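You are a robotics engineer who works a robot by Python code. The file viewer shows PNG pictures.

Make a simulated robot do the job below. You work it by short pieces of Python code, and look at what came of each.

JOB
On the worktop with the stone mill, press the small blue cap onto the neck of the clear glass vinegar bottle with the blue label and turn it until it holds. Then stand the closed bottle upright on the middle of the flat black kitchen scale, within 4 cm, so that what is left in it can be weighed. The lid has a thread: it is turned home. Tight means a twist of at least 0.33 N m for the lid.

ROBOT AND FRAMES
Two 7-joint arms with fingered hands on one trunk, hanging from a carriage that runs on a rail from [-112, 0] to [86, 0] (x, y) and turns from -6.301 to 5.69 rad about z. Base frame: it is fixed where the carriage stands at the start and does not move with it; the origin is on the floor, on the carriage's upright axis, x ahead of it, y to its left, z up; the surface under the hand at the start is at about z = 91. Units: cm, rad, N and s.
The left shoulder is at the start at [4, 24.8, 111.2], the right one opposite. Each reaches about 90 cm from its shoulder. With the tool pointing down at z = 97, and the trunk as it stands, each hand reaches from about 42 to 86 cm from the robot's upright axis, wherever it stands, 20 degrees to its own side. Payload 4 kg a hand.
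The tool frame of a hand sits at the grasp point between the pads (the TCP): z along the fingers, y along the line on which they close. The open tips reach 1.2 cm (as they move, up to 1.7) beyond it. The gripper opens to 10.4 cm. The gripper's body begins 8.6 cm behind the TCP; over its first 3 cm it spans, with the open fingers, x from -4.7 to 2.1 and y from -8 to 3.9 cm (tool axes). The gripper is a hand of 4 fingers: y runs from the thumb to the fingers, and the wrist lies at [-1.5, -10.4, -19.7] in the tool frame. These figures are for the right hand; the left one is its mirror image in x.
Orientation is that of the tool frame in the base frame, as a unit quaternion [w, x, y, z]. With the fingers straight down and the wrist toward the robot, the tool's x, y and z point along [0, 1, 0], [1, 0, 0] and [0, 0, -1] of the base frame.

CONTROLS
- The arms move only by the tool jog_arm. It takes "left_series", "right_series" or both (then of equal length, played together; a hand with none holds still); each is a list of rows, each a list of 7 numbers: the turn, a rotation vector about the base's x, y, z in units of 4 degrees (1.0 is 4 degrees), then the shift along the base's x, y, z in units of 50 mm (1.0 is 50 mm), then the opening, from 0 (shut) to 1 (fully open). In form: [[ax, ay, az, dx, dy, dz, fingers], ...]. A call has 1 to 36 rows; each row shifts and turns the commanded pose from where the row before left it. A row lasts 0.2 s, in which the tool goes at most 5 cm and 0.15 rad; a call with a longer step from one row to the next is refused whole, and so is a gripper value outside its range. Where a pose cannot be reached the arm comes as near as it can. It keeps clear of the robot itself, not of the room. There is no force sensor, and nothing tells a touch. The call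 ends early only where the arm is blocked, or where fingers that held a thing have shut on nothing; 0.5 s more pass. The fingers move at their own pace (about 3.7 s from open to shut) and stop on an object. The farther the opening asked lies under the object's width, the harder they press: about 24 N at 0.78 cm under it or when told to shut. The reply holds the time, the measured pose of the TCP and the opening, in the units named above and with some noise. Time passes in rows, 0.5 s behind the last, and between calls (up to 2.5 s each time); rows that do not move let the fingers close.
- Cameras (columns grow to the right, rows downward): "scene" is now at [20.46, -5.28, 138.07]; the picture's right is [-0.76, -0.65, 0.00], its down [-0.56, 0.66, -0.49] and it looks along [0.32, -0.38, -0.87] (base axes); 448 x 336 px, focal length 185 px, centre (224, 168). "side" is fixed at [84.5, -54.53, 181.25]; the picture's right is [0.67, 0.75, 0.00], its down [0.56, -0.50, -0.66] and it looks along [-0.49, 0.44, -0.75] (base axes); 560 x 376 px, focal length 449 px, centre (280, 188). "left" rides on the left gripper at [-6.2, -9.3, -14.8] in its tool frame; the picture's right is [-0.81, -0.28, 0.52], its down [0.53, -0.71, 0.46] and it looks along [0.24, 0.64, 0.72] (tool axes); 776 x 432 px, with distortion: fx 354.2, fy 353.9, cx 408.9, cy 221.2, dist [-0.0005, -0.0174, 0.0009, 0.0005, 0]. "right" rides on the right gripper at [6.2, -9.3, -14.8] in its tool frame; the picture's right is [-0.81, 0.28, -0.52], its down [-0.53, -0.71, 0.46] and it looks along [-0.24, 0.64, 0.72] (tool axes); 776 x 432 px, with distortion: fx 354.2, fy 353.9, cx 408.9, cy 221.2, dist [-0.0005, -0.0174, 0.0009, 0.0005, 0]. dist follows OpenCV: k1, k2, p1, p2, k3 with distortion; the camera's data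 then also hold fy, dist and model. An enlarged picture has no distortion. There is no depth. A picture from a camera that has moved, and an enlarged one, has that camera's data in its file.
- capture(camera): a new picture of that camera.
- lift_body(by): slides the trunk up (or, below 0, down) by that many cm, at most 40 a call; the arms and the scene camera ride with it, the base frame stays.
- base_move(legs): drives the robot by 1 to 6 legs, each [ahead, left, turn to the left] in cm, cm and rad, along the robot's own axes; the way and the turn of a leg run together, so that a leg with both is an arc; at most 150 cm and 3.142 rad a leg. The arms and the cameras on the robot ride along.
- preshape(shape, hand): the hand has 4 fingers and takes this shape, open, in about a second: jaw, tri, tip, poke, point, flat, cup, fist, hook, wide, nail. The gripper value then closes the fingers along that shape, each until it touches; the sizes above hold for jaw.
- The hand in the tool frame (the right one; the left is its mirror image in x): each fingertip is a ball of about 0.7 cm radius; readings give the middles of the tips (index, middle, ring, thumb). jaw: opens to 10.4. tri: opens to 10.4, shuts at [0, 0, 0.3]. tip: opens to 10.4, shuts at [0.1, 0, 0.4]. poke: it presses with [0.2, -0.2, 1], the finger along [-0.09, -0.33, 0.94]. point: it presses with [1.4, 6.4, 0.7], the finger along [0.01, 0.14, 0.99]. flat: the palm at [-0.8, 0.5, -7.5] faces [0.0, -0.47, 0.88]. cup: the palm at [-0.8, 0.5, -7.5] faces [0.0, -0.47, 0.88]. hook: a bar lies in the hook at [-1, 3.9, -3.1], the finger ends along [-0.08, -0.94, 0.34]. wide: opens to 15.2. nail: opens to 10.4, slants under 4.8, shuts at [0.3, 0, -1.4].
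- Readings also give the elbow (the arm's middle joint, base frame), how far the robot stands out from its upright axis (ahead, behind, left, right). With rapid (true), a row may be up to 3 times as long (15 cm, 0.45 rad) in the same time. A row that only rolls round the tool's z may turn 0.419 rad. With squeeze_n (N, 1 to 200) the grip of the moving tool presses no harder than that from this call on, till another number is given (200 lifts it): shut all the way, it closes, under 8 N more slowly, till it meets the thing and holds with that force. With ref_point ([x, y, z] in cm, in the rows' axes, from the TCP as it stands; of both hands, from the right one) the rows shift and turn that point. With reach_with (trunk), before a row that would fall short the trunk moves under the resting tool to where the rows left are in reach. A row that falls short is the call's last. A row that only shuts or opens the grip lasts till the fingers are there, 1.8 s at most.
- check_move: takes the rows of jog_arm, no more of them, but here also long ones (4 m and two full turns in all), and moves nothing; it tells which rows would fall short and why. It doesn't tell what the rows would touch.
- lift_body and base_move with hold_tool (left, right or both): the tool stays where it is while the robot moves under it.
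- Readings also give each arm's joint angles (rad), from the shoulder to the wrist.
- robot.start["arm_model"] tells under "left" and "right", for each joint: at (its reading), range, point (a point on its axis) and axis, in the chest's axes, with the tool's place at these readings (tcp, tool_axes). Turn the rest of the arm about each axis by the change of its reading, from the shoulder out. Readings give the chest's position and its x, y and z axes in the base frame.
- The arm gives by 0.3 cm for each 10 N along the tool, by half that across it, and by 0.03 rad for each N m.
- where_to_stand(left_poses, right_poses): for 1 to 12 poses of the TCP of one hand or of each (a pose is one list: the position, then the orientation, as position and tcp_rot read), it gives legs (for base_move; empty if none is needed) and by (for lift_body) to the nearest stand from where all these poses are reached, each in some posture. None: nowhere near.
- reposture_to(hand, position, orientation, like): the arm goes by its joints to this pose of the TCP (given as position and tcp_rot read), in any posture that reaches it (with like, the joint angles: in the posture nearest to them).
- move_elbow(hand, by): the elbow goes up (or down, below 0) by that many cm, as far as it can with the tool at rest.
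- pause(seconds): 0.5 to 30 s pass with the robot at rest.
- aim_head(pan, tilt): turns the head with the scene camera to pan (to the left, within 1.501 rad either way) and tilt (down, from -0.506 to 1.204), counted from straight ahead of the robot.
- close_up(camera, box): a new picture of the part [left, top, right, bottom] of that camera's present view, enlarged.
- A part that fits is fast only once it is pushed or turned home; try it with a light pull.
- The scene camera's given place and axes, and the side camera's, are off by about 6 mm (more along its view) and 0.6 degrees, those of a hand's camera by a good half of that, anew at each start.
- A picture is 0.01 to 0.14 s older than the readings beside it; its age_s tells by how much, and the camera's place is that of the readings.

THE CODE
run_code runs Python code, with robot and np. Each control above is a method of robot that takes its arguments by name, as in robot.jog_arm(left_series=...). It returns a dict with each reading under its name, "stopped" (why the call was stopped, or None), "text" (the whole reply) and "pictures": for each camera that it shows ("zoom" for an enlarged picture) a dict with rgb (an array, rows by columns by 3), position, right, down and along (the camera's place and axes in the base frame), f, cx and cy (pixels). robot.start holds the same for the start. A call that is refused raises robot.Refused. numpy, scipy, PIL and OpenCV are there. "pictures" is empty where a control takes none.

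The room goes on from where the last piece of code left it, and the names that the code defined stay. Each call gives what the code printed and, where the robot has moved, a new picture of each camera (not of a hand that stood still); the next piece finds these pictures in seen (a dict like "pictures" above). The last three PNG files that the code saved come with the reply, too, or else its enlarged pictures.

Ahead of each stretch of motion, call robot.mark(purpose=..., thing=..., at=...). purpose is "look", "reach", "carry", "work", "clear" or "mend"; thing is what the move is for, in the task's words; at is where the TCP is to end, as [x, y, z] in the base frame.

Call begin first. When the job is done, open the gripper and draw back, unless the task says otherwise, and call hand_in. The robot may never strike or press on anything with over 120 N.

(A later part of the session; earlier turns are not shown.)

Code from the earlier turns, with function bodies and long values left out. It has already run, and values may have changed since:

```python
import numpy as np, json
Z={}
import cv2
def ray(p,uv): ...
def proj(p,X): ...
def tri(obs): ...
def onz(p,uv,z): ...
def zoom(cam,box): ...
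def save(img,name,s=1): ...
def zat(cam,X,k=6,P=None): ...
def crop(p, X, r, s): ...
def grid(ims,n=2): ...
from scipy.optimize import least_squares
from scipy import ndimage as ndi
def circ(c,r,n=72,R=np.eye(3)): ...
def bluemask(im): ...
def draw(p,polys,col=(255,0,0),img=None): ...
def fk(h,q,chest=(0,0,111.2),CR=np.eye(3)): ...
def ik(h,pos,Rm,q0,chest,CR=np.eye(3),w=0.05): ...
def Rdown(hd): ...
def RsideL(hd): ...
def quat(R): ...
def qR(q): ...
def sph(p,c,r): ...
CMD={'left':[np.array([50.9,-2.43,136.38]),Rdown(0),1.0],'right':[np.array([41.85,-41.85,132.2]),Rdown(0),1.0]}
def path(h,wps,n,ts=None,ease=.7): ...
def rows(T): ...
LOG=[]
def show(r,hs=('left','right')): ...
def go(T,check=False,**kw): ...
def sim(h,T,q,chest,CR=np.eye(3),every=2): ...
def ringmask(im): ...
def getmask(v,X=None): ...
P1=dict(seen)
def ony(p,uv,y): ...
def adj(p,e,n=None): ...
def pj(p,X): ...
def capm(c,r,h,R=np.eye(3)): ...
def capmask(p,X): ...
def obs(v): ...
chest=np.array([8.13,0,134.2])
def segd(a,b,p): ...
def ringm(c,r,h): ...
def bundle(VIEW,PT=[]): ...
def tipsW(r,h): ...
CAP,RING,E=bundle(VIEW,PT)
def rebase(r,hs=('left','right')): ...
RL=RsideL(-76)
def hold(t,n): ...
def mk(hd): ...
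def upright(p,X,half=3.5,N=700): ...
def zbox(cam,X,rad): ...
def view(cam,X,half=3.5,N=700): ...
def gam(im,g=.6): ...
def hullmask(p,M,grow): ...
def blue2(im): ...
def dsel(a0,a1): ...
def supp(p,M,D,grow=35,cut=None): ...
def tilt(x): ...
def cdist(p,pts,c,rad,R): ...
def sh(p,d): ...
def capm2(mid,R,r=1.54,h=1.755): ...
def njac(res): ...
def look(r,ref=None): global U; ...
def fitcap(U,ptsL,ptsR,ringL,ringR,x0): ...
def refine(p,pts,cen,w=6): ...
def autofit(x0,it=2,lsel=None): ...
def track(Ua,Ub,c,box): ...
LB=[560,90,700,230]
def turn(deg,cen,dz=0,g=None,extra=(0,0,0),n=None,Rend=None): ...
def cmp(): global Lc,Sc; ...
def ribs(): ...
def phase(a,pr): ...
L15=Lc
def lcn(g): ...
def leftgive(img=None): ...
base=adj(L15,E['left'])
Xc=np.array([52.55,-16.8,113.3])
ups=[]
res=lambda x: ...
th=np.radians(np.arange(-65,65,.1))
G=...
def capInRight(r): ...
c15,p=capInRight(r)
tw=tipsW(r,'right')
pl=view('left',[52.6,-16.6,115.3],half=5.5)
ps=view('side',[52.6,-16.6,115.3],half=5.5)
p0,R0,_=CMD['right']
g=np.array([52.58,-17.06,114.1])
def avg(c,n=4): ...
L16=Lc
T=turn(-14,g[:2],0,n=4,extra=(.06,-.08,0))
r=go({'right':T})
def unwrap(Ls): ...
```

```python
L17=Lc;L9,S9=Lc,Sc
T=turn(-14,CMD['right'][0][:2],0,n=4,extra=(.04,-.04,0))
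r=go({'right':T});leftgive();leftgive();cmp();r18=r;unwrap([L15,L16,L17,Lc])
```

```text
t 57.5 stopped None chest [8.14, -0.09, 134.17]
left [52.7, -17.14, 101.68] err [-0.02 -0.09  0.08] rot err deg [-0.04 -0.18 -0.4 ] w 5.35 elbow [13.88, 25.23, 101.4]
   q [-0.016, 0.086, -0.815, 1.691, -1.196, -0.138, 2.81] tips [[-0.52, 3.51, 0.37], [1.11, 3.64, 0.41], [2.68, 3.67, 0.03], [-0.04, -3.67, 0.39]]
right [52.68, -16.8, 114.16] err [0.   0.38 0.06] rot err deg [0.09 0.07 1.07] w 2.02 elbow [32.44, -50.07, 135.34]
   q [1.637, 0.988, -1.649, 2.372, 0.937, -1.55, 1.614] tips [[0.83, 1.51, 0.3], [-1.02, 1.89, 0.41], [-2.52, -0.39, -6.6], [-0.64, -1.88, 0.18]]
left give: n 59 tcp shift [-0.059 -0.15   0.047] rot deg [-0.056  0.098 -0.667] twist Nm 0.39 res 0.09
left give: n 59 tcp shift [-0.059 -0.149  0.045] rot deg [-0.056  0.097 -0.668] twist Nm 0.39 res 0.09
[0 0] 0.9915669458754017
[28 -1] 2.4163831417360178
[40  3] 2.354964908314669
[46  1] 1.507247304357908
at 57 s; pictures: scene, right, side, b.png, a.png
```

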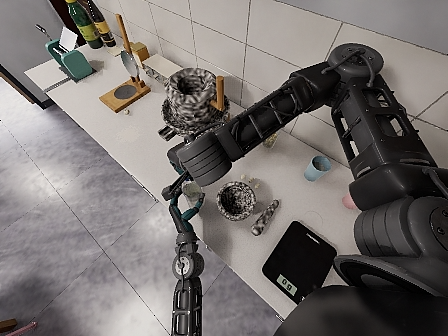

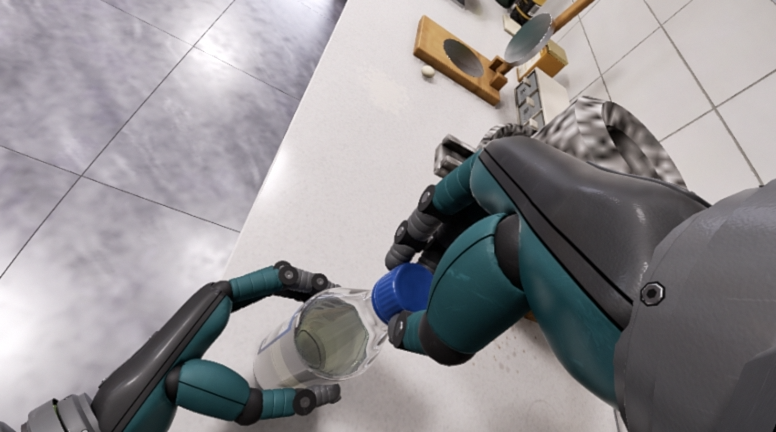

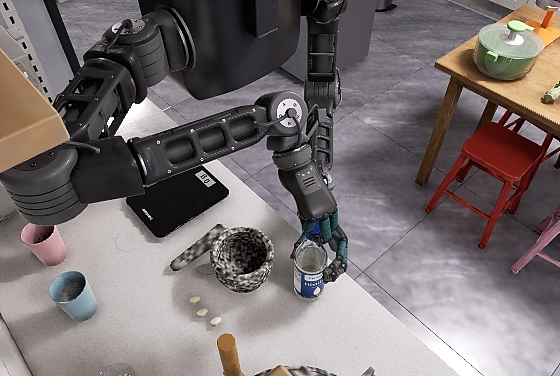

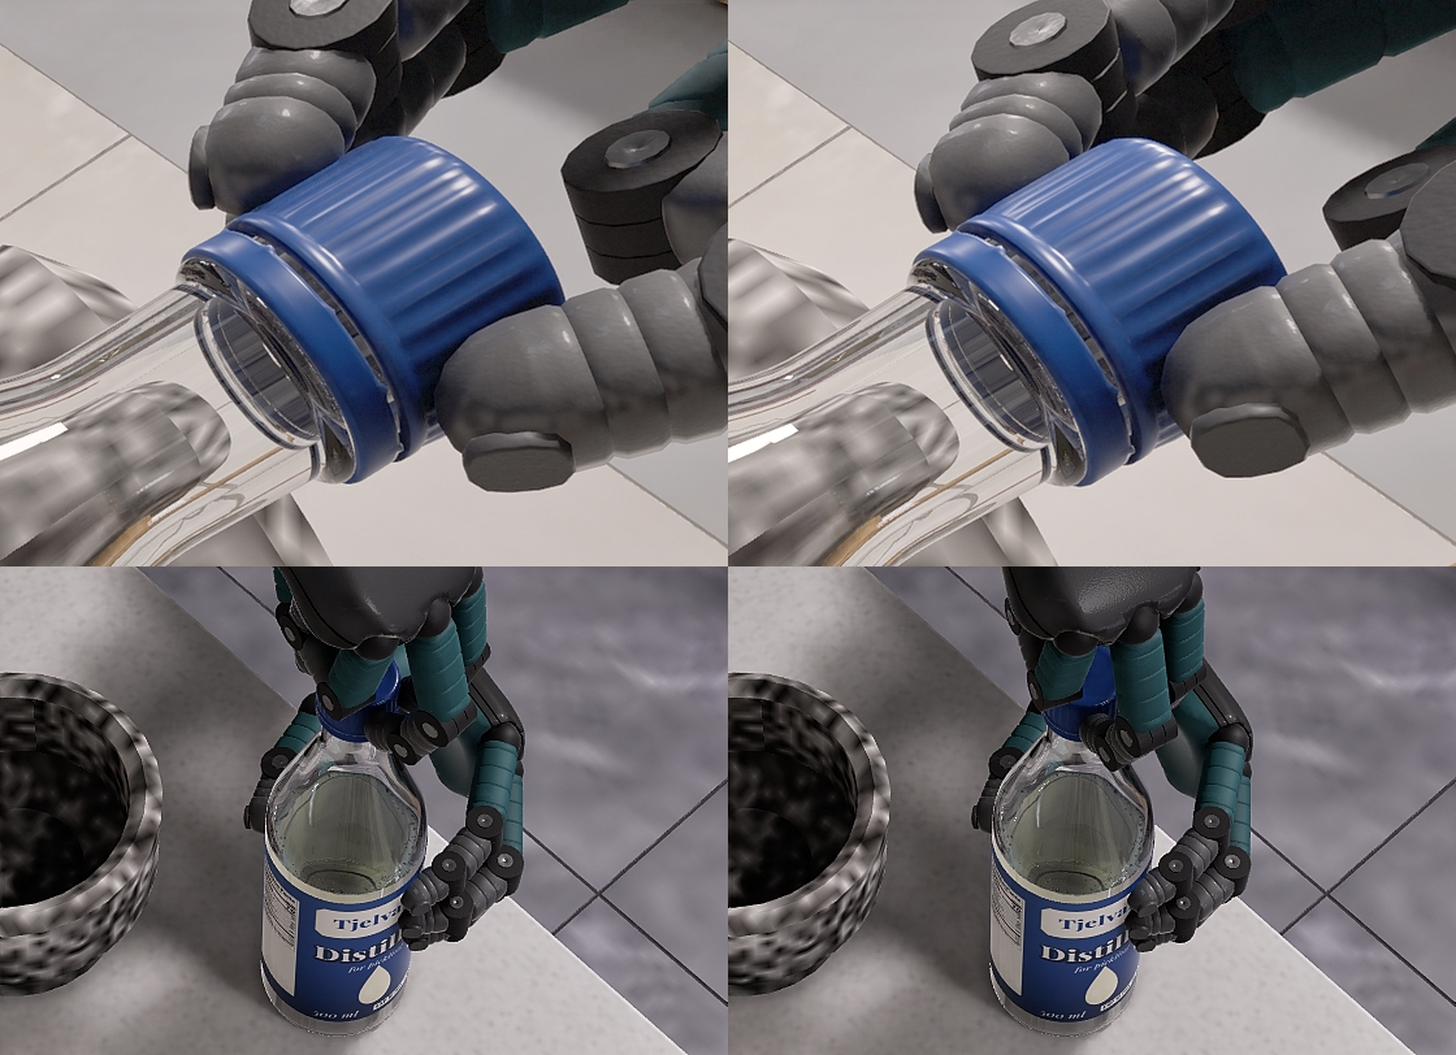

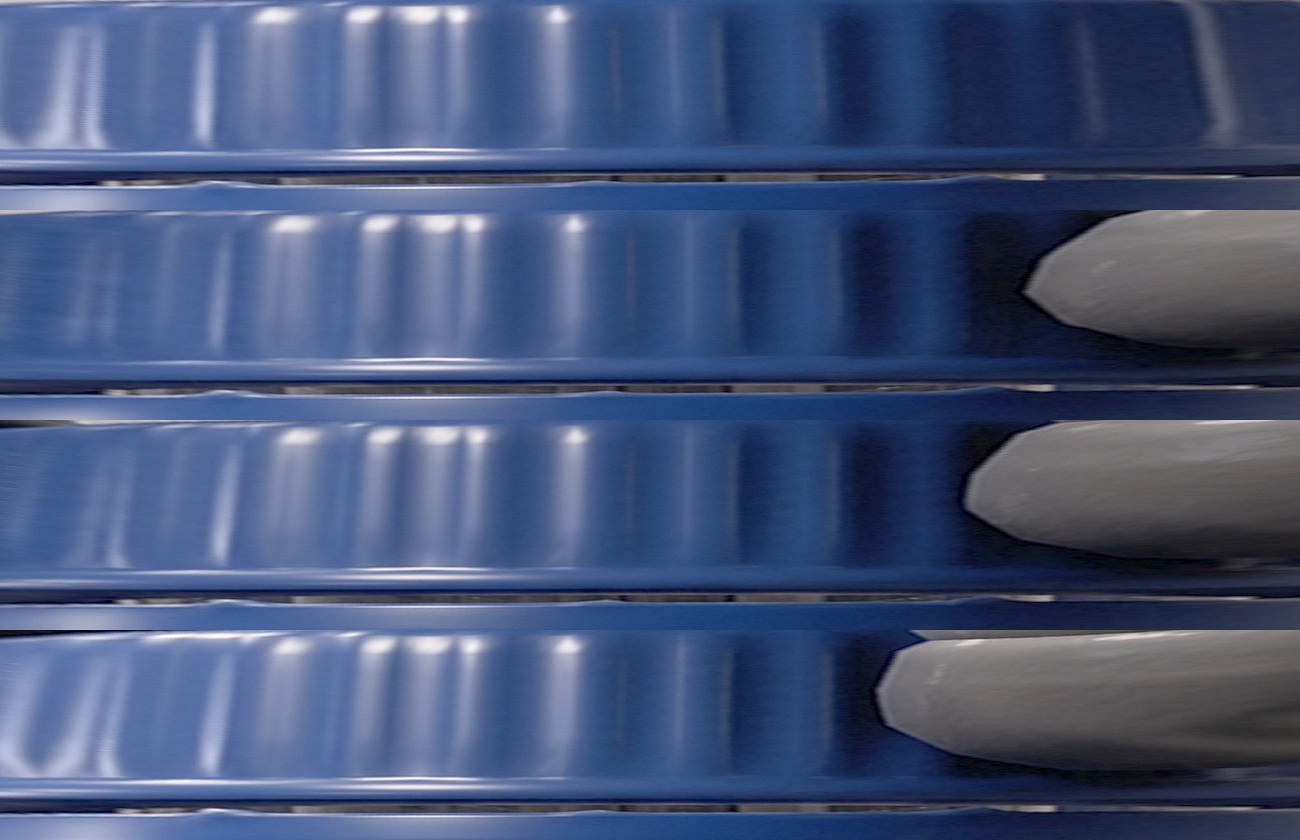

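```python
L18=Lc;L9,S9=Lc,Sc
T=turn(-6,CMD['right'][0][:2],0,n=2)
r=go({'right':T});leftgive();cmp();r19=r;unwrap([L15,L17,L18,Lc]);RLoad=avg('right')
```

```text
t 58.2 stopped None chest [8.17, -0.08, 134.26]
left [52.71, -17.16, 101.67] err [-0.01 -0.11  0.07] rot err deg [-0.09 -0.24 -0.67] w 5.41 elbow [13.59, 25.31, 101.45]
   q [-0.019, 0.082, -0.81, 1.688, -1.203, -0.127, 2.813] tips [[-0.52, 3.51, 0.37], [1.11, 3.64, 0.41], [2.73, 3.72, 0.08], [-0.04, -3.67, 0.39]]
right [52.7, -16.84, 114.15] err [0.02 0.34 0.05] rot err deg [ 0.29 -0.21  1.27] w 2.03 elbow [33.64, -49.61, 135.3]
   q [1.649, 0.953, -1.665, 2.361, 0.941, -1.611, 1.723] tips [[0.83, 1.51, 0.3], [-0.78, 1.96, 0.36], [-2.52, -0.39, -6.6], [-0.6, -1.97, 0.29]]
left give: n 59 tcp shift [-0.029 -0.144  0.019] rot deg [-0.032  0.029 -0.887] twist Nm 0.52 res 0.08
[0 0] 0.9915669458754017
[40  3] 2.354964908314669
[46  1] 1.507247304357908
[46  0] -0.9893603192567798
at 58 s; pictures: scene, right, side, b.png, a.png
```

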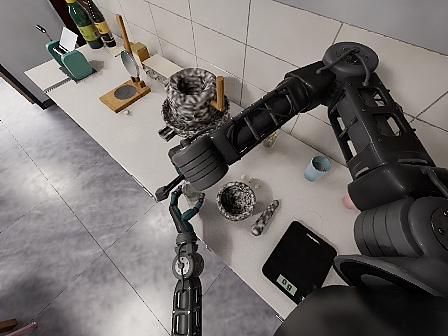

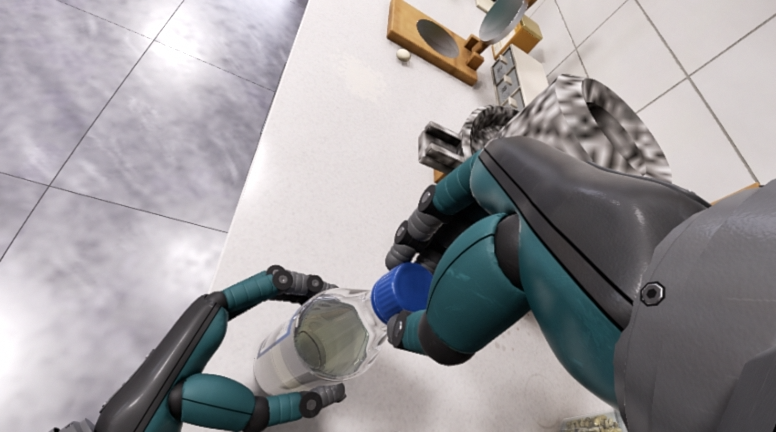

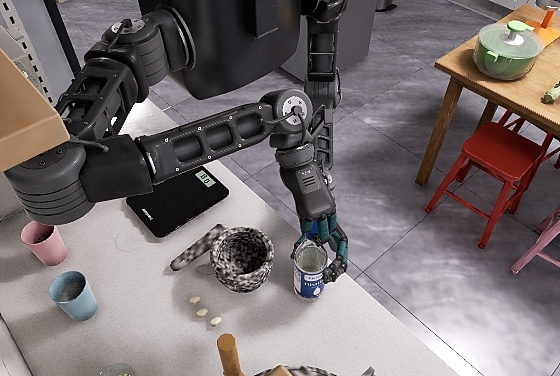

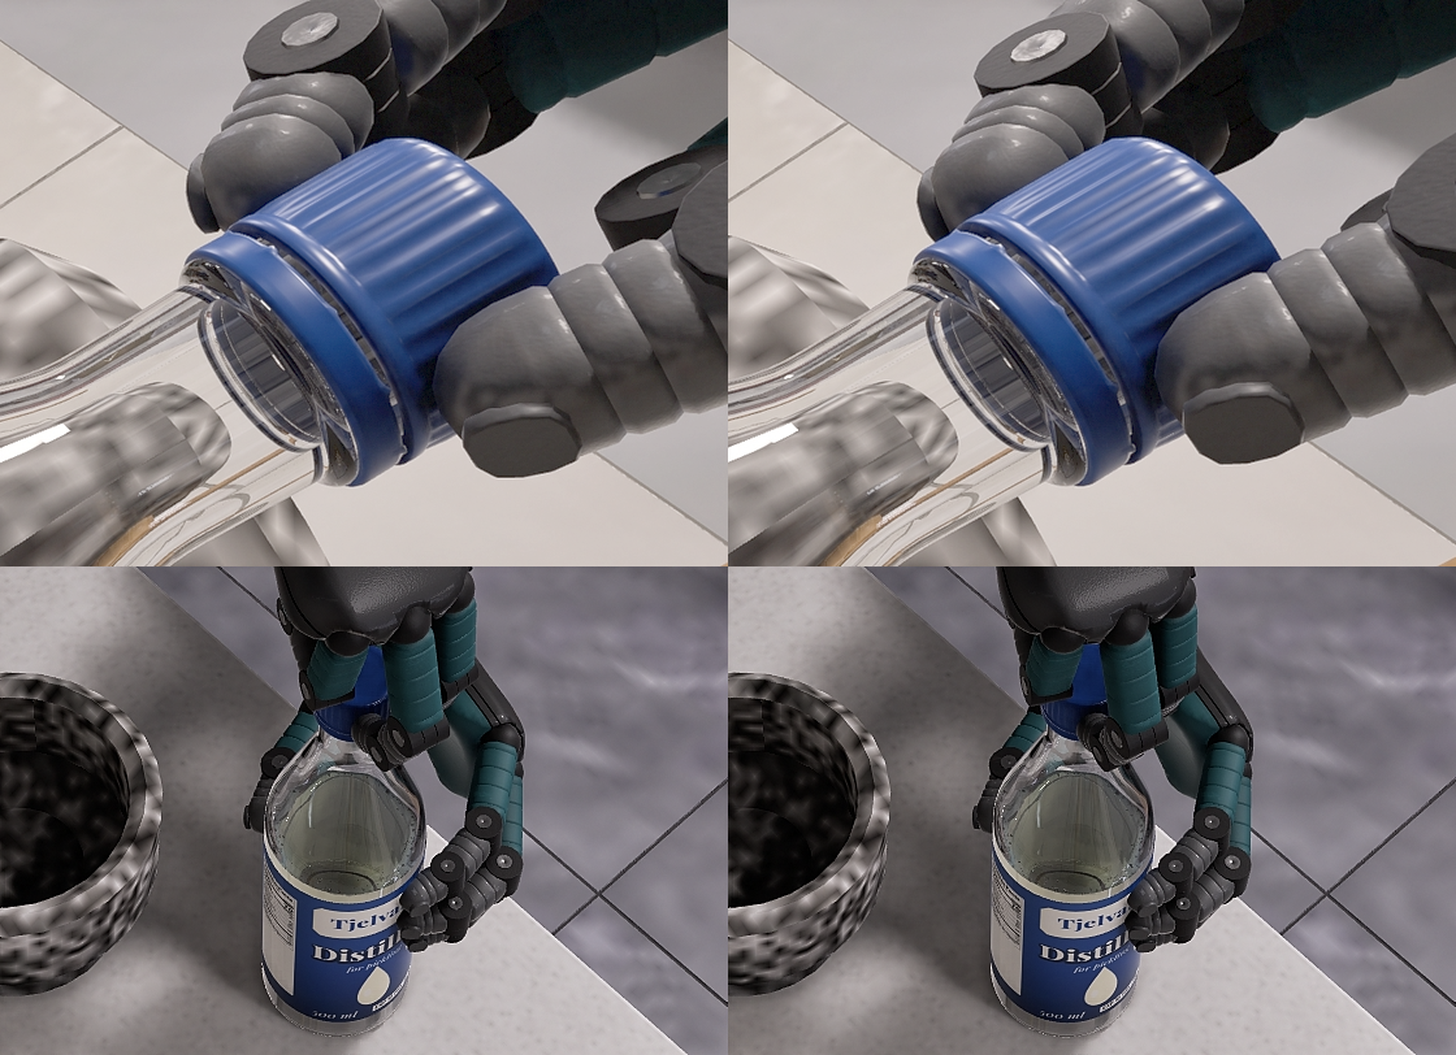

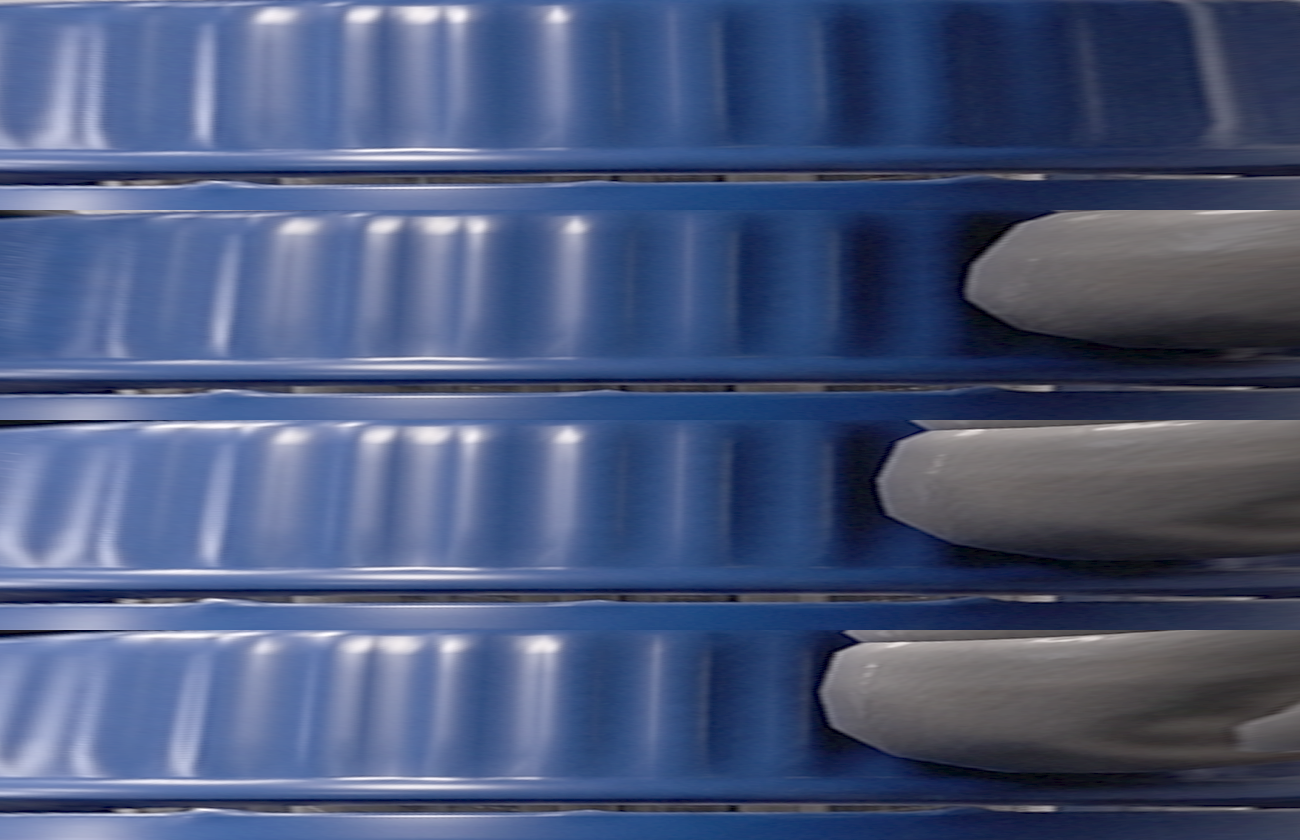

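```python
c2=adj(Z['c2'],E['scene']);s2=adj(Z['s2'],E['side']);zs=[]
for a,b in [((166,187),(342,161)),((223,234),(297,117)),((210,258),(321,104)),((152,208),(367,146)),((245,267),(291,92))]:
    X,e=tri([(c2,a),(s2,b)]);zs.append(X[2]);print(X,e)
zS=np.mean(zs)
for uv in [(160,92),(130,138),(260,46),(320,84),(340,160),(150,229),(200,269)]:print(onz(c2,uv,zS))
rect=np.array([[2.7,-13,zS],[19.8,-13,zS],[19.8,-35.2,zS],[2.7,-35.2,zS]]);SC=rect.mean(0);print(SC)
q=view('scene',SC,half=22);save(draw(q,[rect,circ(SC,3.3)],img=gam(q['rgb'])),'a.png')
sd=adj(P1['side'],E['side']);print('appliance foot',onz(sd,(89.3,174.3),92),'top',ony(sd,(29,56),-38.5))
for back in(22,26,30):
  for a in(-80,-90,-100):
    p0=CMD['left'][0]
    T=path('left',[(p0+[0,2,10],RL,0),([SC[0]+back,SC[1],108],RsideL(a),0),([SC[0]+back,SC[1],103.4],RsideL(a),0),(np.array([SC[0]+back,SC[1],106])-12*RsideL(a)[:,2],RsideL(a),0)],24)
    print(back,a,robot.check_move(left_series=rows(T))['text'].split('\n')[0])
    qq=np.array(r['left_joint angles']);Q=[]
    for t in T:qq,e=ik('left',t[0],t[1],qq,chest);Q.append(qq)
    print('    ',np.min(Q,0).round(2),np.max(Q,0).round(2))
```

```text
[ 14.514 -16.519  93.037] [0.061 0.061]
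[  8.574 -16.475  93.148] [0.09 0.09]
[  8.478 -14.162  92.916] [0.092 0.092]
[ 14.544 -14.189  93.036] [0.058 0.058]
[  6.02  -15.367  93.253] [0.005 0.005]
[ 19.892 -23.782  93.078]
[ 19.641 -17.979  93.078]
[ 14.35  -35.114  93.078]
[  7.628 -35.196  93.078]
[  3.116 -29.197  93.078]
[ 13.797 -12.595  93.078]
[  8.843 -12.795  93.078]
[ 11.25  -24.1    93.078]
appliance foot [-11.565 -37.268  92.   ] top [ -9.222 -38.5   129.937]
22 -80 every row is in reach
     [-0.43  0.07 -1.31  1.69 -1.57 -0.58  2.57] [ 0.25  0.45 -0.81  2.21 -0.68 -0.14  2.98]
22 -90 every row is in reach
     [-0.19  0.07 -1.27  1.69 -1.28 -0.5   2.55] [ 0.26  0.56 -0.81  2.21 -0.67 -0.14  2.87]
22 -100 every row is in reach
     [-0.03  0.07 -1.31  1.69 -1.21 -0.5   2.52] [ 0.28  0.61 -0.81  2.16 -0.64 -0.08  2.81]
26 -80 every row is in reach
     [-0.13  0.07 -1.23  1.69 -1.38 -0.55  2.57] [ 0.25  0.52 -0.81  2.18 -0.68 -0.14  2.97]
26 -90 every row is in reach
     [-0.11  0.07 -1.23  1.69 -1.21 -0.5   2.55] [ 0.26  0.53 -0.81  2.16 -0.66 -0.14  2.81]
26 -100 every row is in reach
     [-0.03  0.07 -1.29  1.69 -1.21 -0.5   2.53] [ 0.29  0.59 -0.81  2.09 -0.62 -0.07  2.81]
30 -80 every row is in reach
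     [-0.1   0.07 -1.18  1.69 -1.31 -0.53  2.58] [ 0.25  0.48 -0.81  2.14 -0.68 -0.14  2.9 ]
30 -90 every row is in reach
     [-0.03  0.07 -1.19  1.69 -1.21 -0.5   2.56] [ 0.27  0.51 -0.81  2.1  -0.66 -0.14  2.81]
30 -100 every row is in reach
     [-0.03  0.07 -1.26  1.69 -1.21 -0.5   2.54] [ 0.34  0.58 -0.81  2.01 -0.58 -0.04  2.81]
at 58 s; pictures: scene, side, a.png
```

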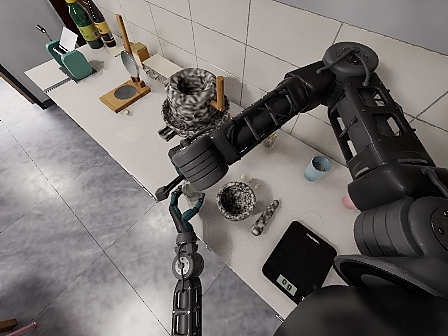

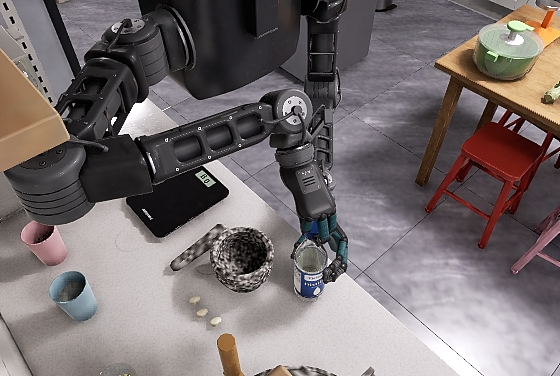

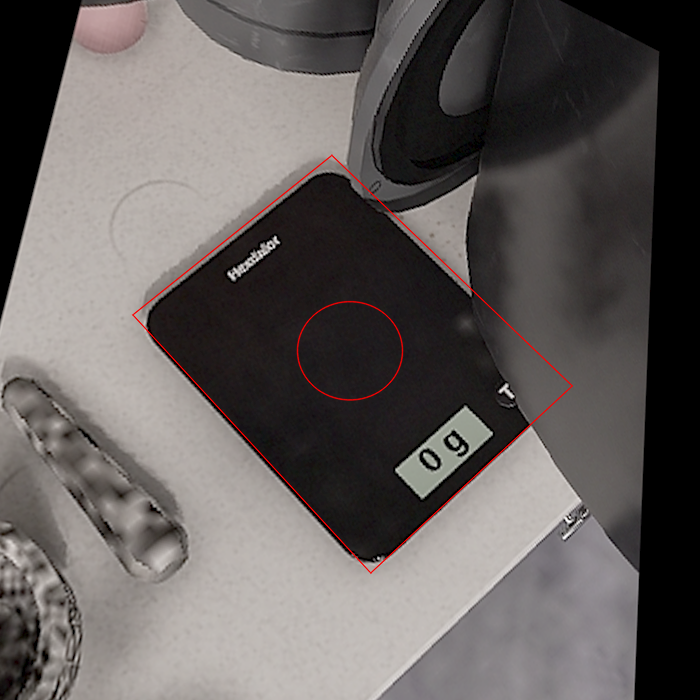

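```python
p0,R0,_=CMD['right'];pre=[(p0,R0,0.)];CMD['right'][2]=.55
Tr=pre+path('right',[(p0+[.5,0,5],R0,.65),([68,-14,130],Rdown(5),1)],12,ts=[.27,1])
robot.mark(purpose='clear',thing='small blue cap',at=[68,-14,130])
print(robot.check_move(right_series=rows(Tr))['text'].split('\n')[0])
r=go({'right':Tr});leftgive();L20=zoom('left',LB);unwrap([L15,Lc,L20]);PL0=avg('left')
if not r['stopped']:
    p0=CMD['left'][0]
    robot.mark(purpose='carry',thing='vinegar bottle',at=[11.5,-24.5,103.6])
    Tl=path('left',[(p0+[0,.4,3],RL,0),([52,-14,110.5],RsideL(-82),0)],9,ts=[.35,1])
    r=go({'left':Tl});L9=L20;cmp()
```

```text
every row is in reach
t 62.1 stopped None chest [8.1, -0.04, 134.05]
left [52.66, -16.85, 101.69] err [-0.06  0.2   0.09] rot err deg [-0.11 -0.01  0.36] w 5.41 elbow [13.27, 25.1, 101.79]
   q [-0.03, 0.077, -0.806, 1.693, -1.21, -0.14, 2.81] tips [[-0.52, 3.51, 0.37], [1.11, 3.64, 0.41], [2.73, 3.72, 0.08], [-0.04, -3.67, 0.39]]
right [67.86, -13.92, 130.24] err [-0.14  0.08  0.24] rot err deg [0.31 0.34 0.27] w 10.04 elbow [37.8, -43.78, 140.58]
   q [1.813, 0.724, -1.457, 1.717, 1.288, -1.417, 0.918] tips [[0.87, 5.74, 0.25], [-0.87, 5.86, 0.43], [-2.51, -0.67, -5.5], [0.01, -5.89, 0.17]]
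left give: n 62 tcp shift [-0.027  0.048 -0.019] rot deg [-0.054  0.15   0.002] twist Nm -0.0 res 0.08
[0 0] 0.9915669458754017
[46  0] -0.9893603192567798
[14 -5] -0.346273868069475
t 64.4 stopped None chest [8.08, -0.04, 134.09]
left [51.92, -13.93, 110.59] err [-0.08  0.07  0.09] rot err deg [0.33 0.14 0.25] w 5.42 elbow [21.78, 34.32, 104.55]
   q [0.26, 0.384, -1.014, 1.991, -0.564, -0.38, 2.531] tips [[-0.49, 3.46, 0.48], [1.11, 3.64, 0.41], [2.79, 3.7, -0.04], [-0.04, -3.67, 0.39]]
right [67.83, -13.9, 130.21] err [-0.17  0.1   0.21] rot err deg [0.32 0.18 0.27] w 10.04 elbow [37.8, -43.78, 140.58]
   q [1.813, 0.726, -1.457, 1.721, 1.286, -1.415, 0.922] tips [[0.87, 5.74, 0.25], [-0.87, 5.86, 0.43], [-2.51, -0.67, -5.5], [0.01, -5.89, 0.17]]
at 64 s; pictures: scene, right, left, side, a.png, b.png
```

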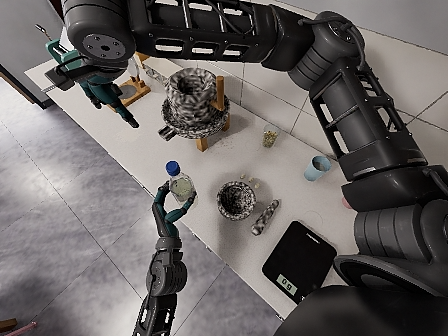

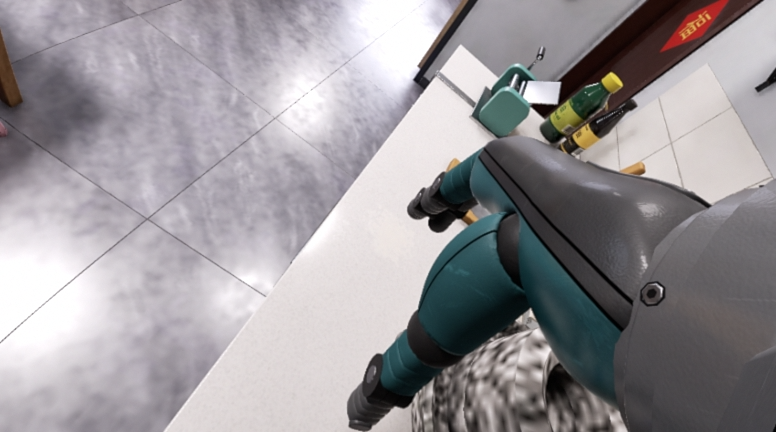

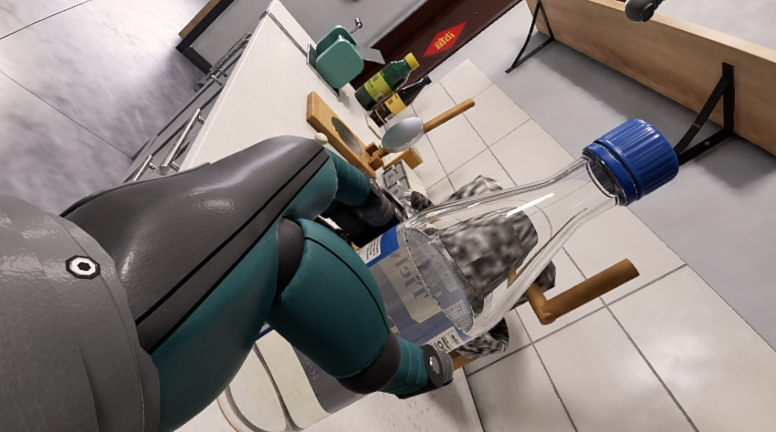

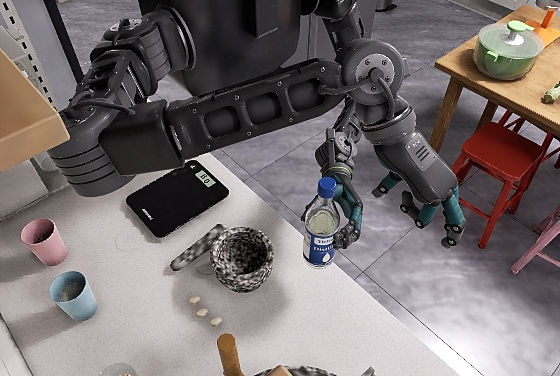

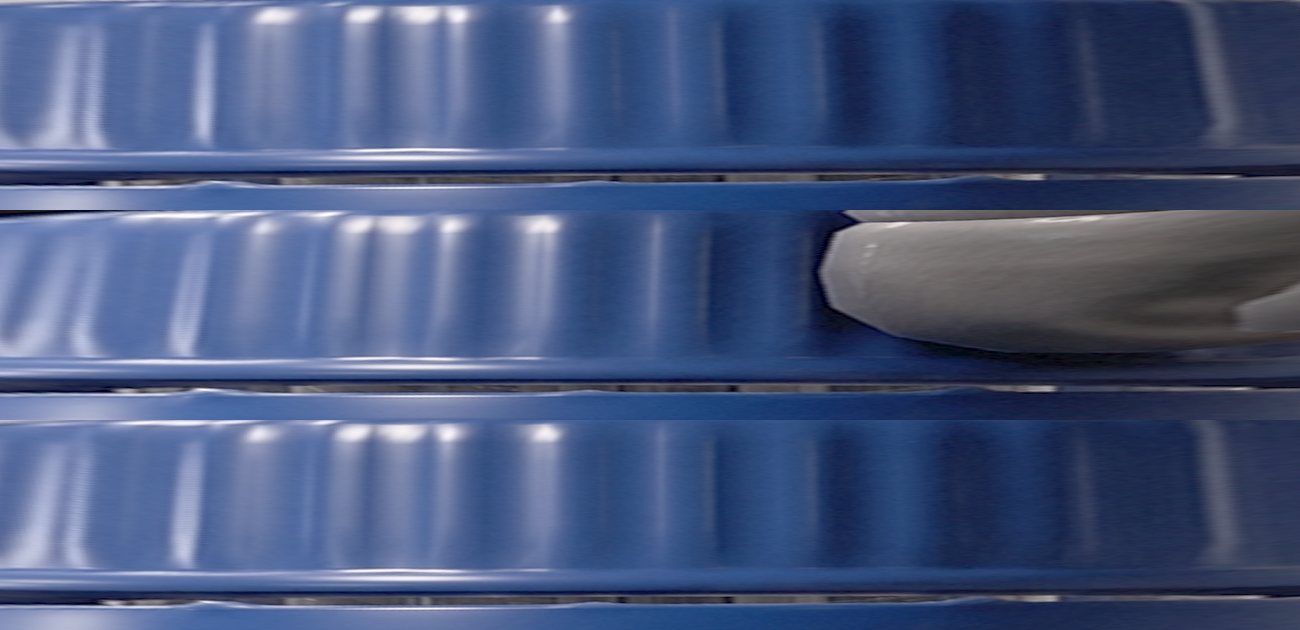

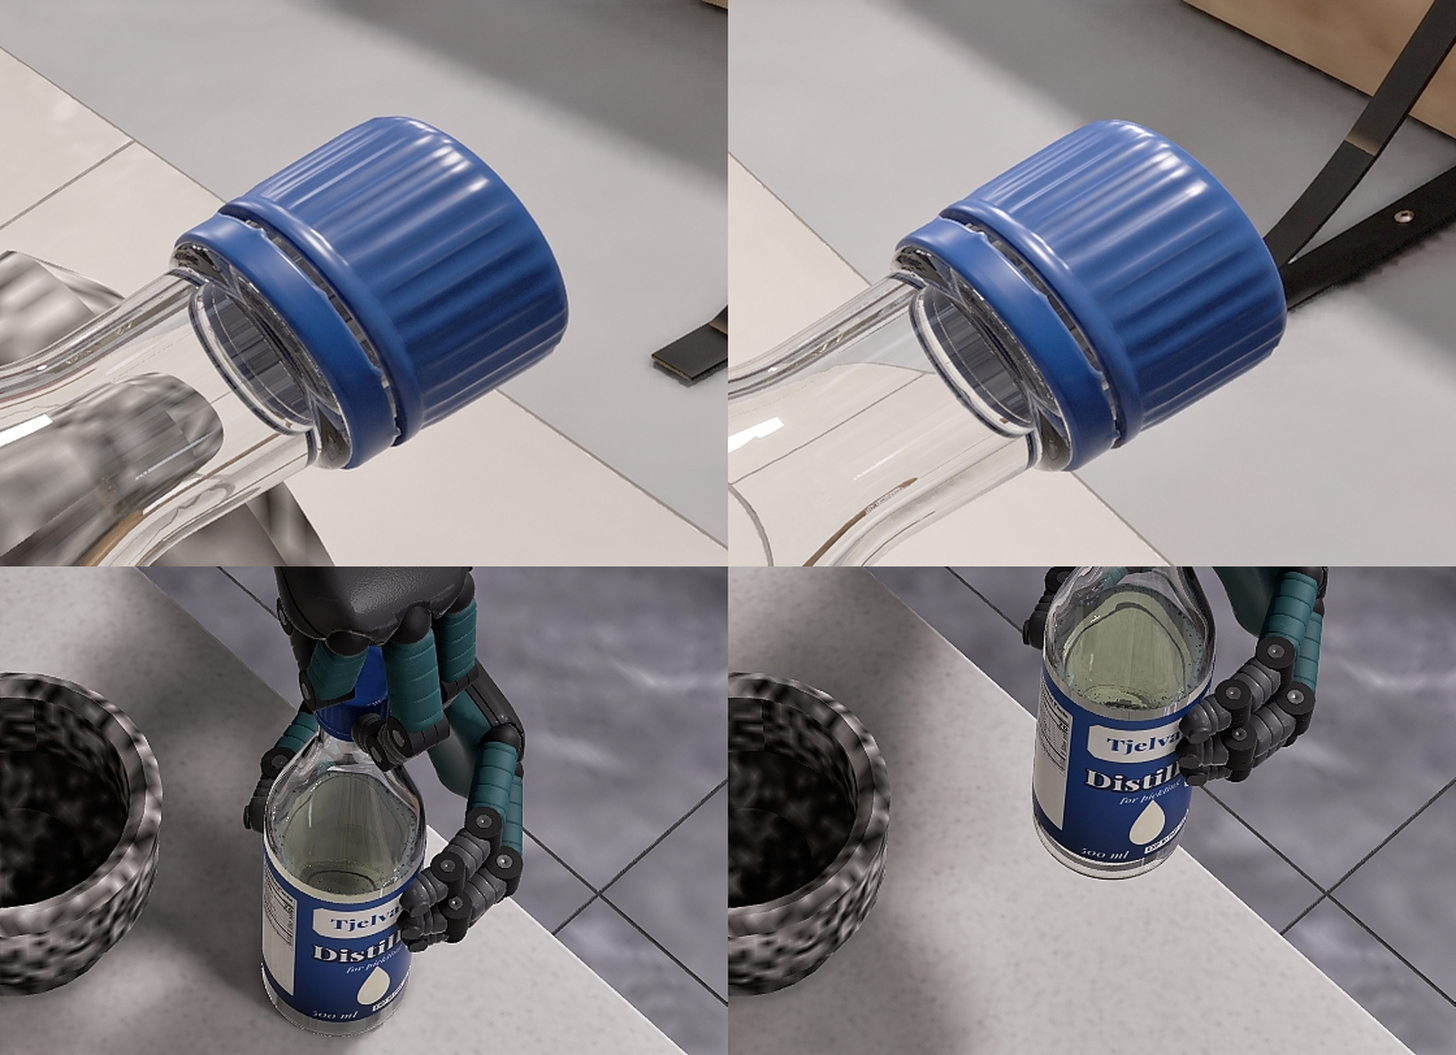

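```python
robot.mark(purpose='carry',thing='vinegar bottle',at=[11.5,-24.5,103.6])
r=robot.base_move(legs=[[-22,0,0]]);LOG.append(r)
dx=r['chest position'][0]-8.13
for h in CMD:CMD[h][0]=CMD[h][0]+[dx,0,0]
show(r)
if not r['stopped'] and 5<r['left_grip_width']<6:
    RP=RsideL(-95)
    Tl=path('left',[([15,-22.3,107.3],RsideL(-93),0),([11.5,-24.5,104.7],RP,0)],12,ts=[.72,1])
    t=robot.check_move(left_series=rows(Tl))['text'];print(t)
    if t.startswith('every'):
        r=go({'left':Tl})
        B={c:view(c,[11.4,-24.1,100],half=17) for c in('side','left','scene')}
        rect=np.array([[3.1,-12.9,93.05],[19.8,-12.9,93.05],[19.8,-35.1,93.05],[3.1,-35.1,93.05]])
        save(np.hstack([draw(B[c],[rect,circ([11.45,-24.0,93.05],3.3)],img=gam(B[c]['rgb'],.8)) for c in ('side','scene')]),'a.png')
```

```text
t 66.3 stopped None chest [-13.81, 0.14, 134.25]
left [29.92, -14.26, 110.63] err [-0.14 -0.26  0.13] rot err deg [ 0.16  0.18 -0.26] w 5.44 elbow [-0.12, 34.4, 104.9]
   q [0.26, 0.384, -1.012, 1.99, -0.564, -0.379, 2.532] tips [[-0.49, 3.46, 0.48], [1.11, 3.64, 0.41], [2.79, 3.7, -0.04], [0.08, -3.66, 0.29]]
right [45.81, -14.28, 130.07] err [-0.25 -0.28  0.07] rot err deg [ 0.23  0.25 -0.38] w 10.04 elbow [15.62, -44.17, 141.16]
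   q [1.813, 0.726, -1.457, 1.719, 1.286, -1.415, 0.92] tips [[0.87, 5.74, 0.25], [-0.87, 5.86, 0.43], [-2.51, -0.67, -5.5], [0.01, -5.89, 0.17]]
every row is in reach
left fingertips at the last pose, as now bent (base frame): [[14.9, -25.5, 105.3], [15.0, -25.5, 103.7], [15.1, -25.1, 102.0], [7.7, -24.7, 104.7]]
t 69.9 stopped None chest [-13.82, 0.15, 134.26]
left [11.43, -24.72, 104.78] err [-0.07 -0.22  0.08] rot err deg [ 0.34 -0.13 -0.16] w 5.44 elbow [-10.22, 28.42, 101.89]
   q [-0.061, 0.204, -1.171, 1.915, -0.881, -0.222, 2.459] tips [[-0.49, 3.46, 0.48], [1.04, 3.68, 0.26], [2.79, 3.7, -0.04], [0.05, -3.8, 0.24]]
right [45.8, -14.26, 130.1] err [-0.26 -0.26  0.1 ] rot err deg [ 0.23  0.25 -0.22] w 10.04 elbow [15.43, -44.59, 140.35]
   q [1.813, 0.726, -1.457, 1.719, 1.286, -1.415, 0.92] tips [[0.87, 5.74, 0.25], [-0.87, 5.86, 0.43], [-2.51, -0.67, -5.5], [0.01, -5.89, 0.17]]
at 70 s; pictures: scene, right, left, side, a.png
```

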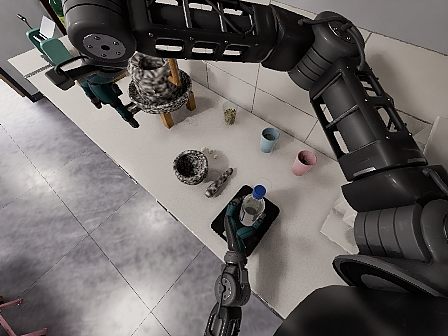

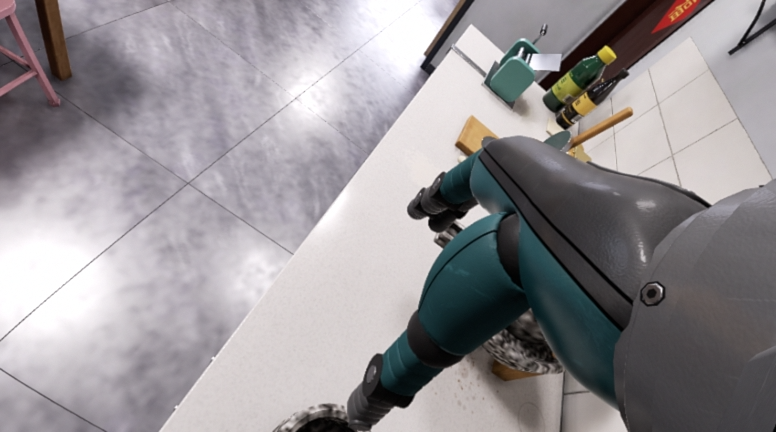

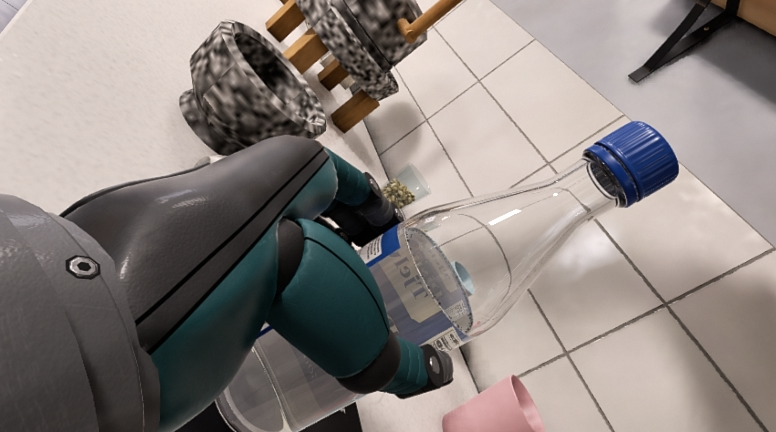

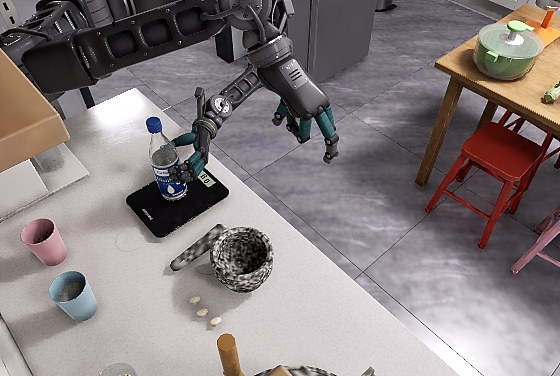

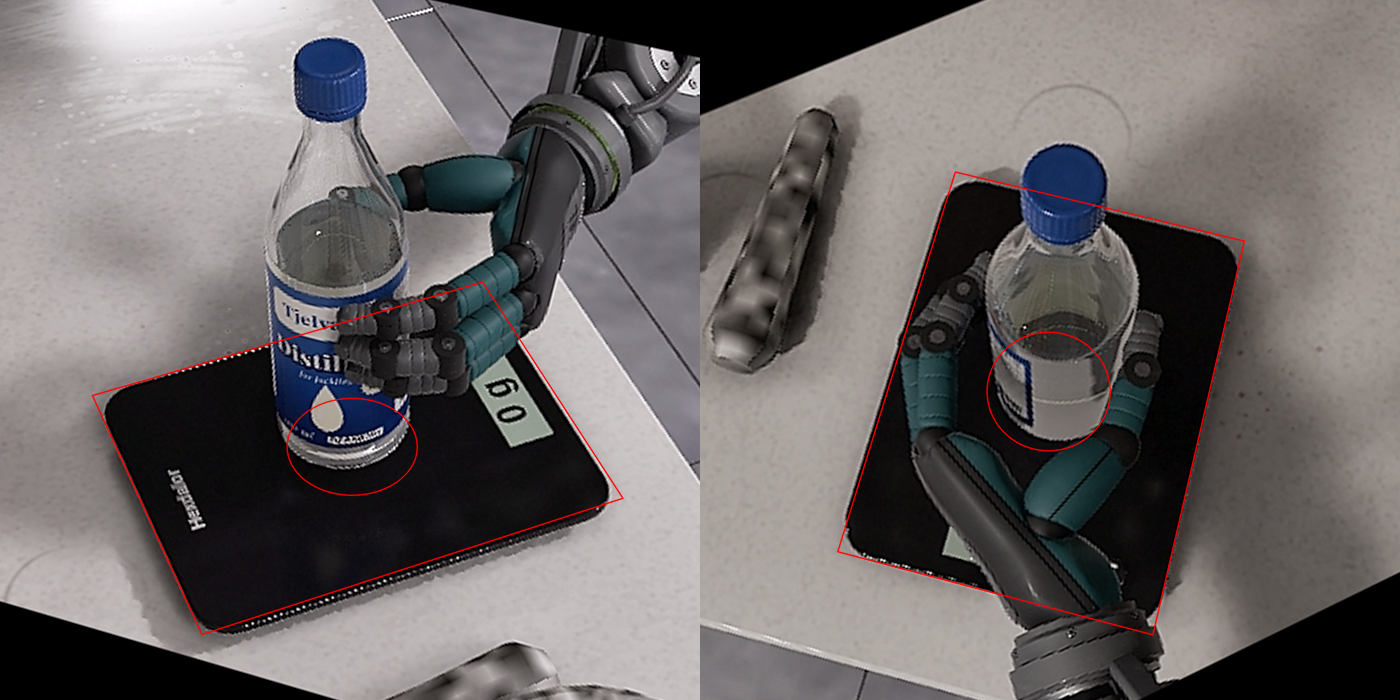

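```python
goal=CMD['left'][0]+[.1,.2,-1.2]
r=go({'left':path('left',[(goal,RP,0)],4)})
def scaleview():
    B={c:view(c,[11.4,-24.1,100],half=17) for c in('side','scene')}
    save(np.hstack([draw(B[c],[rect,circ([11.45,-24.0,93.05],3.3)],img=gam(B[c]['rgb'],.8)) for c in B]),'a.png');return B
B=scaleview()
```

```text
t 71.1 stopped None chest [-13.83, 0.14, 134.27]
left [11.51, -24.56, 103.61] err [-0.09 -0.26  0.11] rot err deg [ 0.34 -0.13 -0.16] w 5.44 elbow [-11.21, 28.39, 101.92]
   q [-0.096, 0.192, -1.136, 1.887, -0.908, -0.171, 2.463] tips [[-0.49, 3.46, 0.48], [1.04, 3.68, 0.26], [2.79, 3.7, -0.04], [0.05, -3.8, 0.24]]
right [45.79, -14.28, 130.1] err [-0.27 -0.28  0.1 ] rot err deg [ 0.23  0.25 -0.22] w 10.04 elbow [15.43, -44.59, 140.35]
   q [1.813, 0.726, -1.457, 1.719, 1.286, -1.415, 0.92] tips [[0.87, 5.74, 0.25], [-0.87, 5.86, 0.43], [-2.51, -0.67, -5.5], [0.01, -5.89, 0.17]]
at 71 s; pictures: scene, left, side, a.png
```

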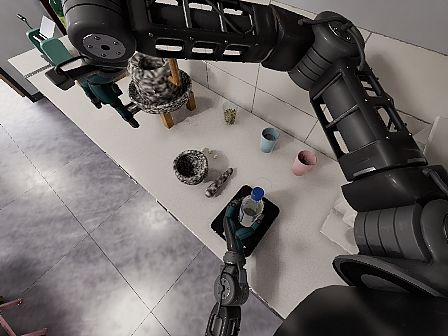

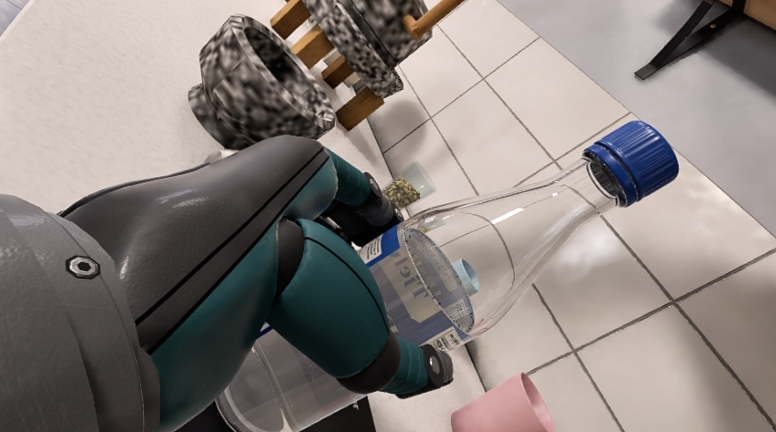

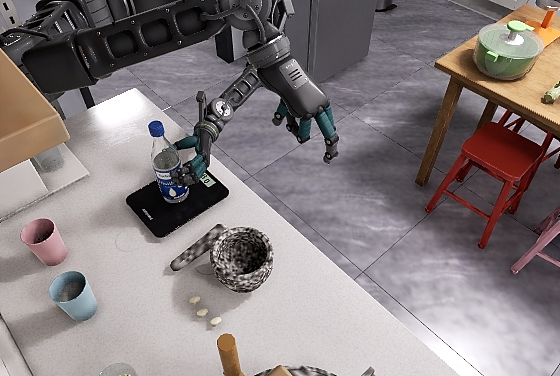

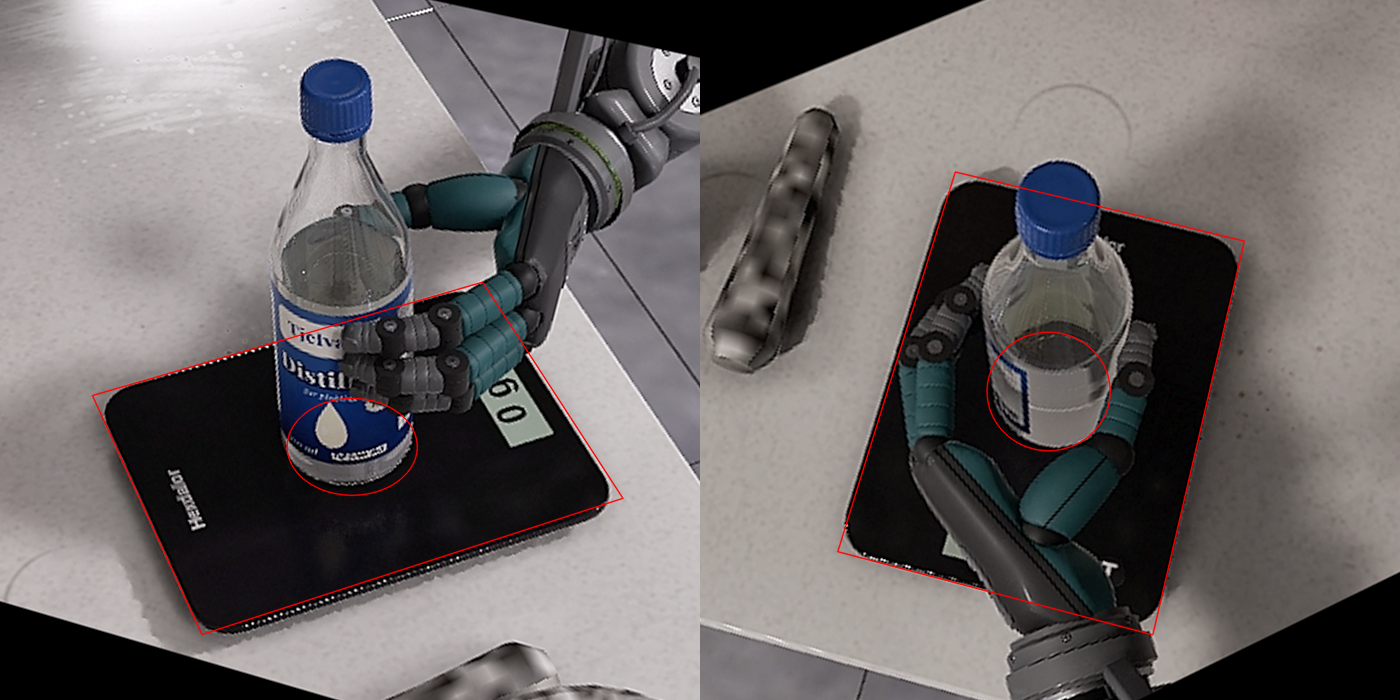

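```python
print('cap top',tri([(B['side'],(335,82)),(B['scene'],(359,197))]))
B0=B;LA=avg('left')
goal=CMD['left'][0]+[0,0,-.3]
r=go({'left':path('left',[(goal,RP,0)],2)});B=scaleview()
print('cap px shift',track(B0,B,'side',[295,50,380,150]),'label',track(B0,B,'side',[285,395,380,460]),'hand',track(B0,B,'side',[520,110,620,220]))
```

```text
cap top (array([ 11.224, -24.731, 116.727]), array([0., 0.]))
t 71.9 stopped None chest [-13.81, 0.14, 134.27]
left [11.59, -24.46, 103.48] err [-0.01 -0.16  0.28] rot err deg [ 0.28 -0.18 -0.1 ] w 5.44 elbow [-11.81, 28.24, 101.53]
   q [-0.11, 0.187, -1.122, 1.88, -0.918, -0.152, 2.463] tips [[-0.56, 3.5, 0.46], [1.04, 3.68, 0.26], [2.67, 3.74, 0.01], [-0.1, -3.8, 0.32]]
right [45.81, -14.27, 130.11] err [-0.25 -0.27  0.11] rot err deg [ 0.32  0.18 -0.22] w 10.04 elbow [15.43, -44.59, 140.35]
   q [1.813, 0.726, -1.457, 1.719, 1.286, -1.415, 0.92] tips [[0.87, 5.74, 0.25], [-0.87, 5.86, 0.43], [-2.51, -0.67, -5.5], [0.01, -5.89, 0.17]]
cap px shift (array([1, 4]), 0.9944284558296204) label (array([0, 2]), 0.9450159668922424) hand (array([0, 5]), 0.9552114009857178)
at 72 s; pictures: scene, side, a.png
```

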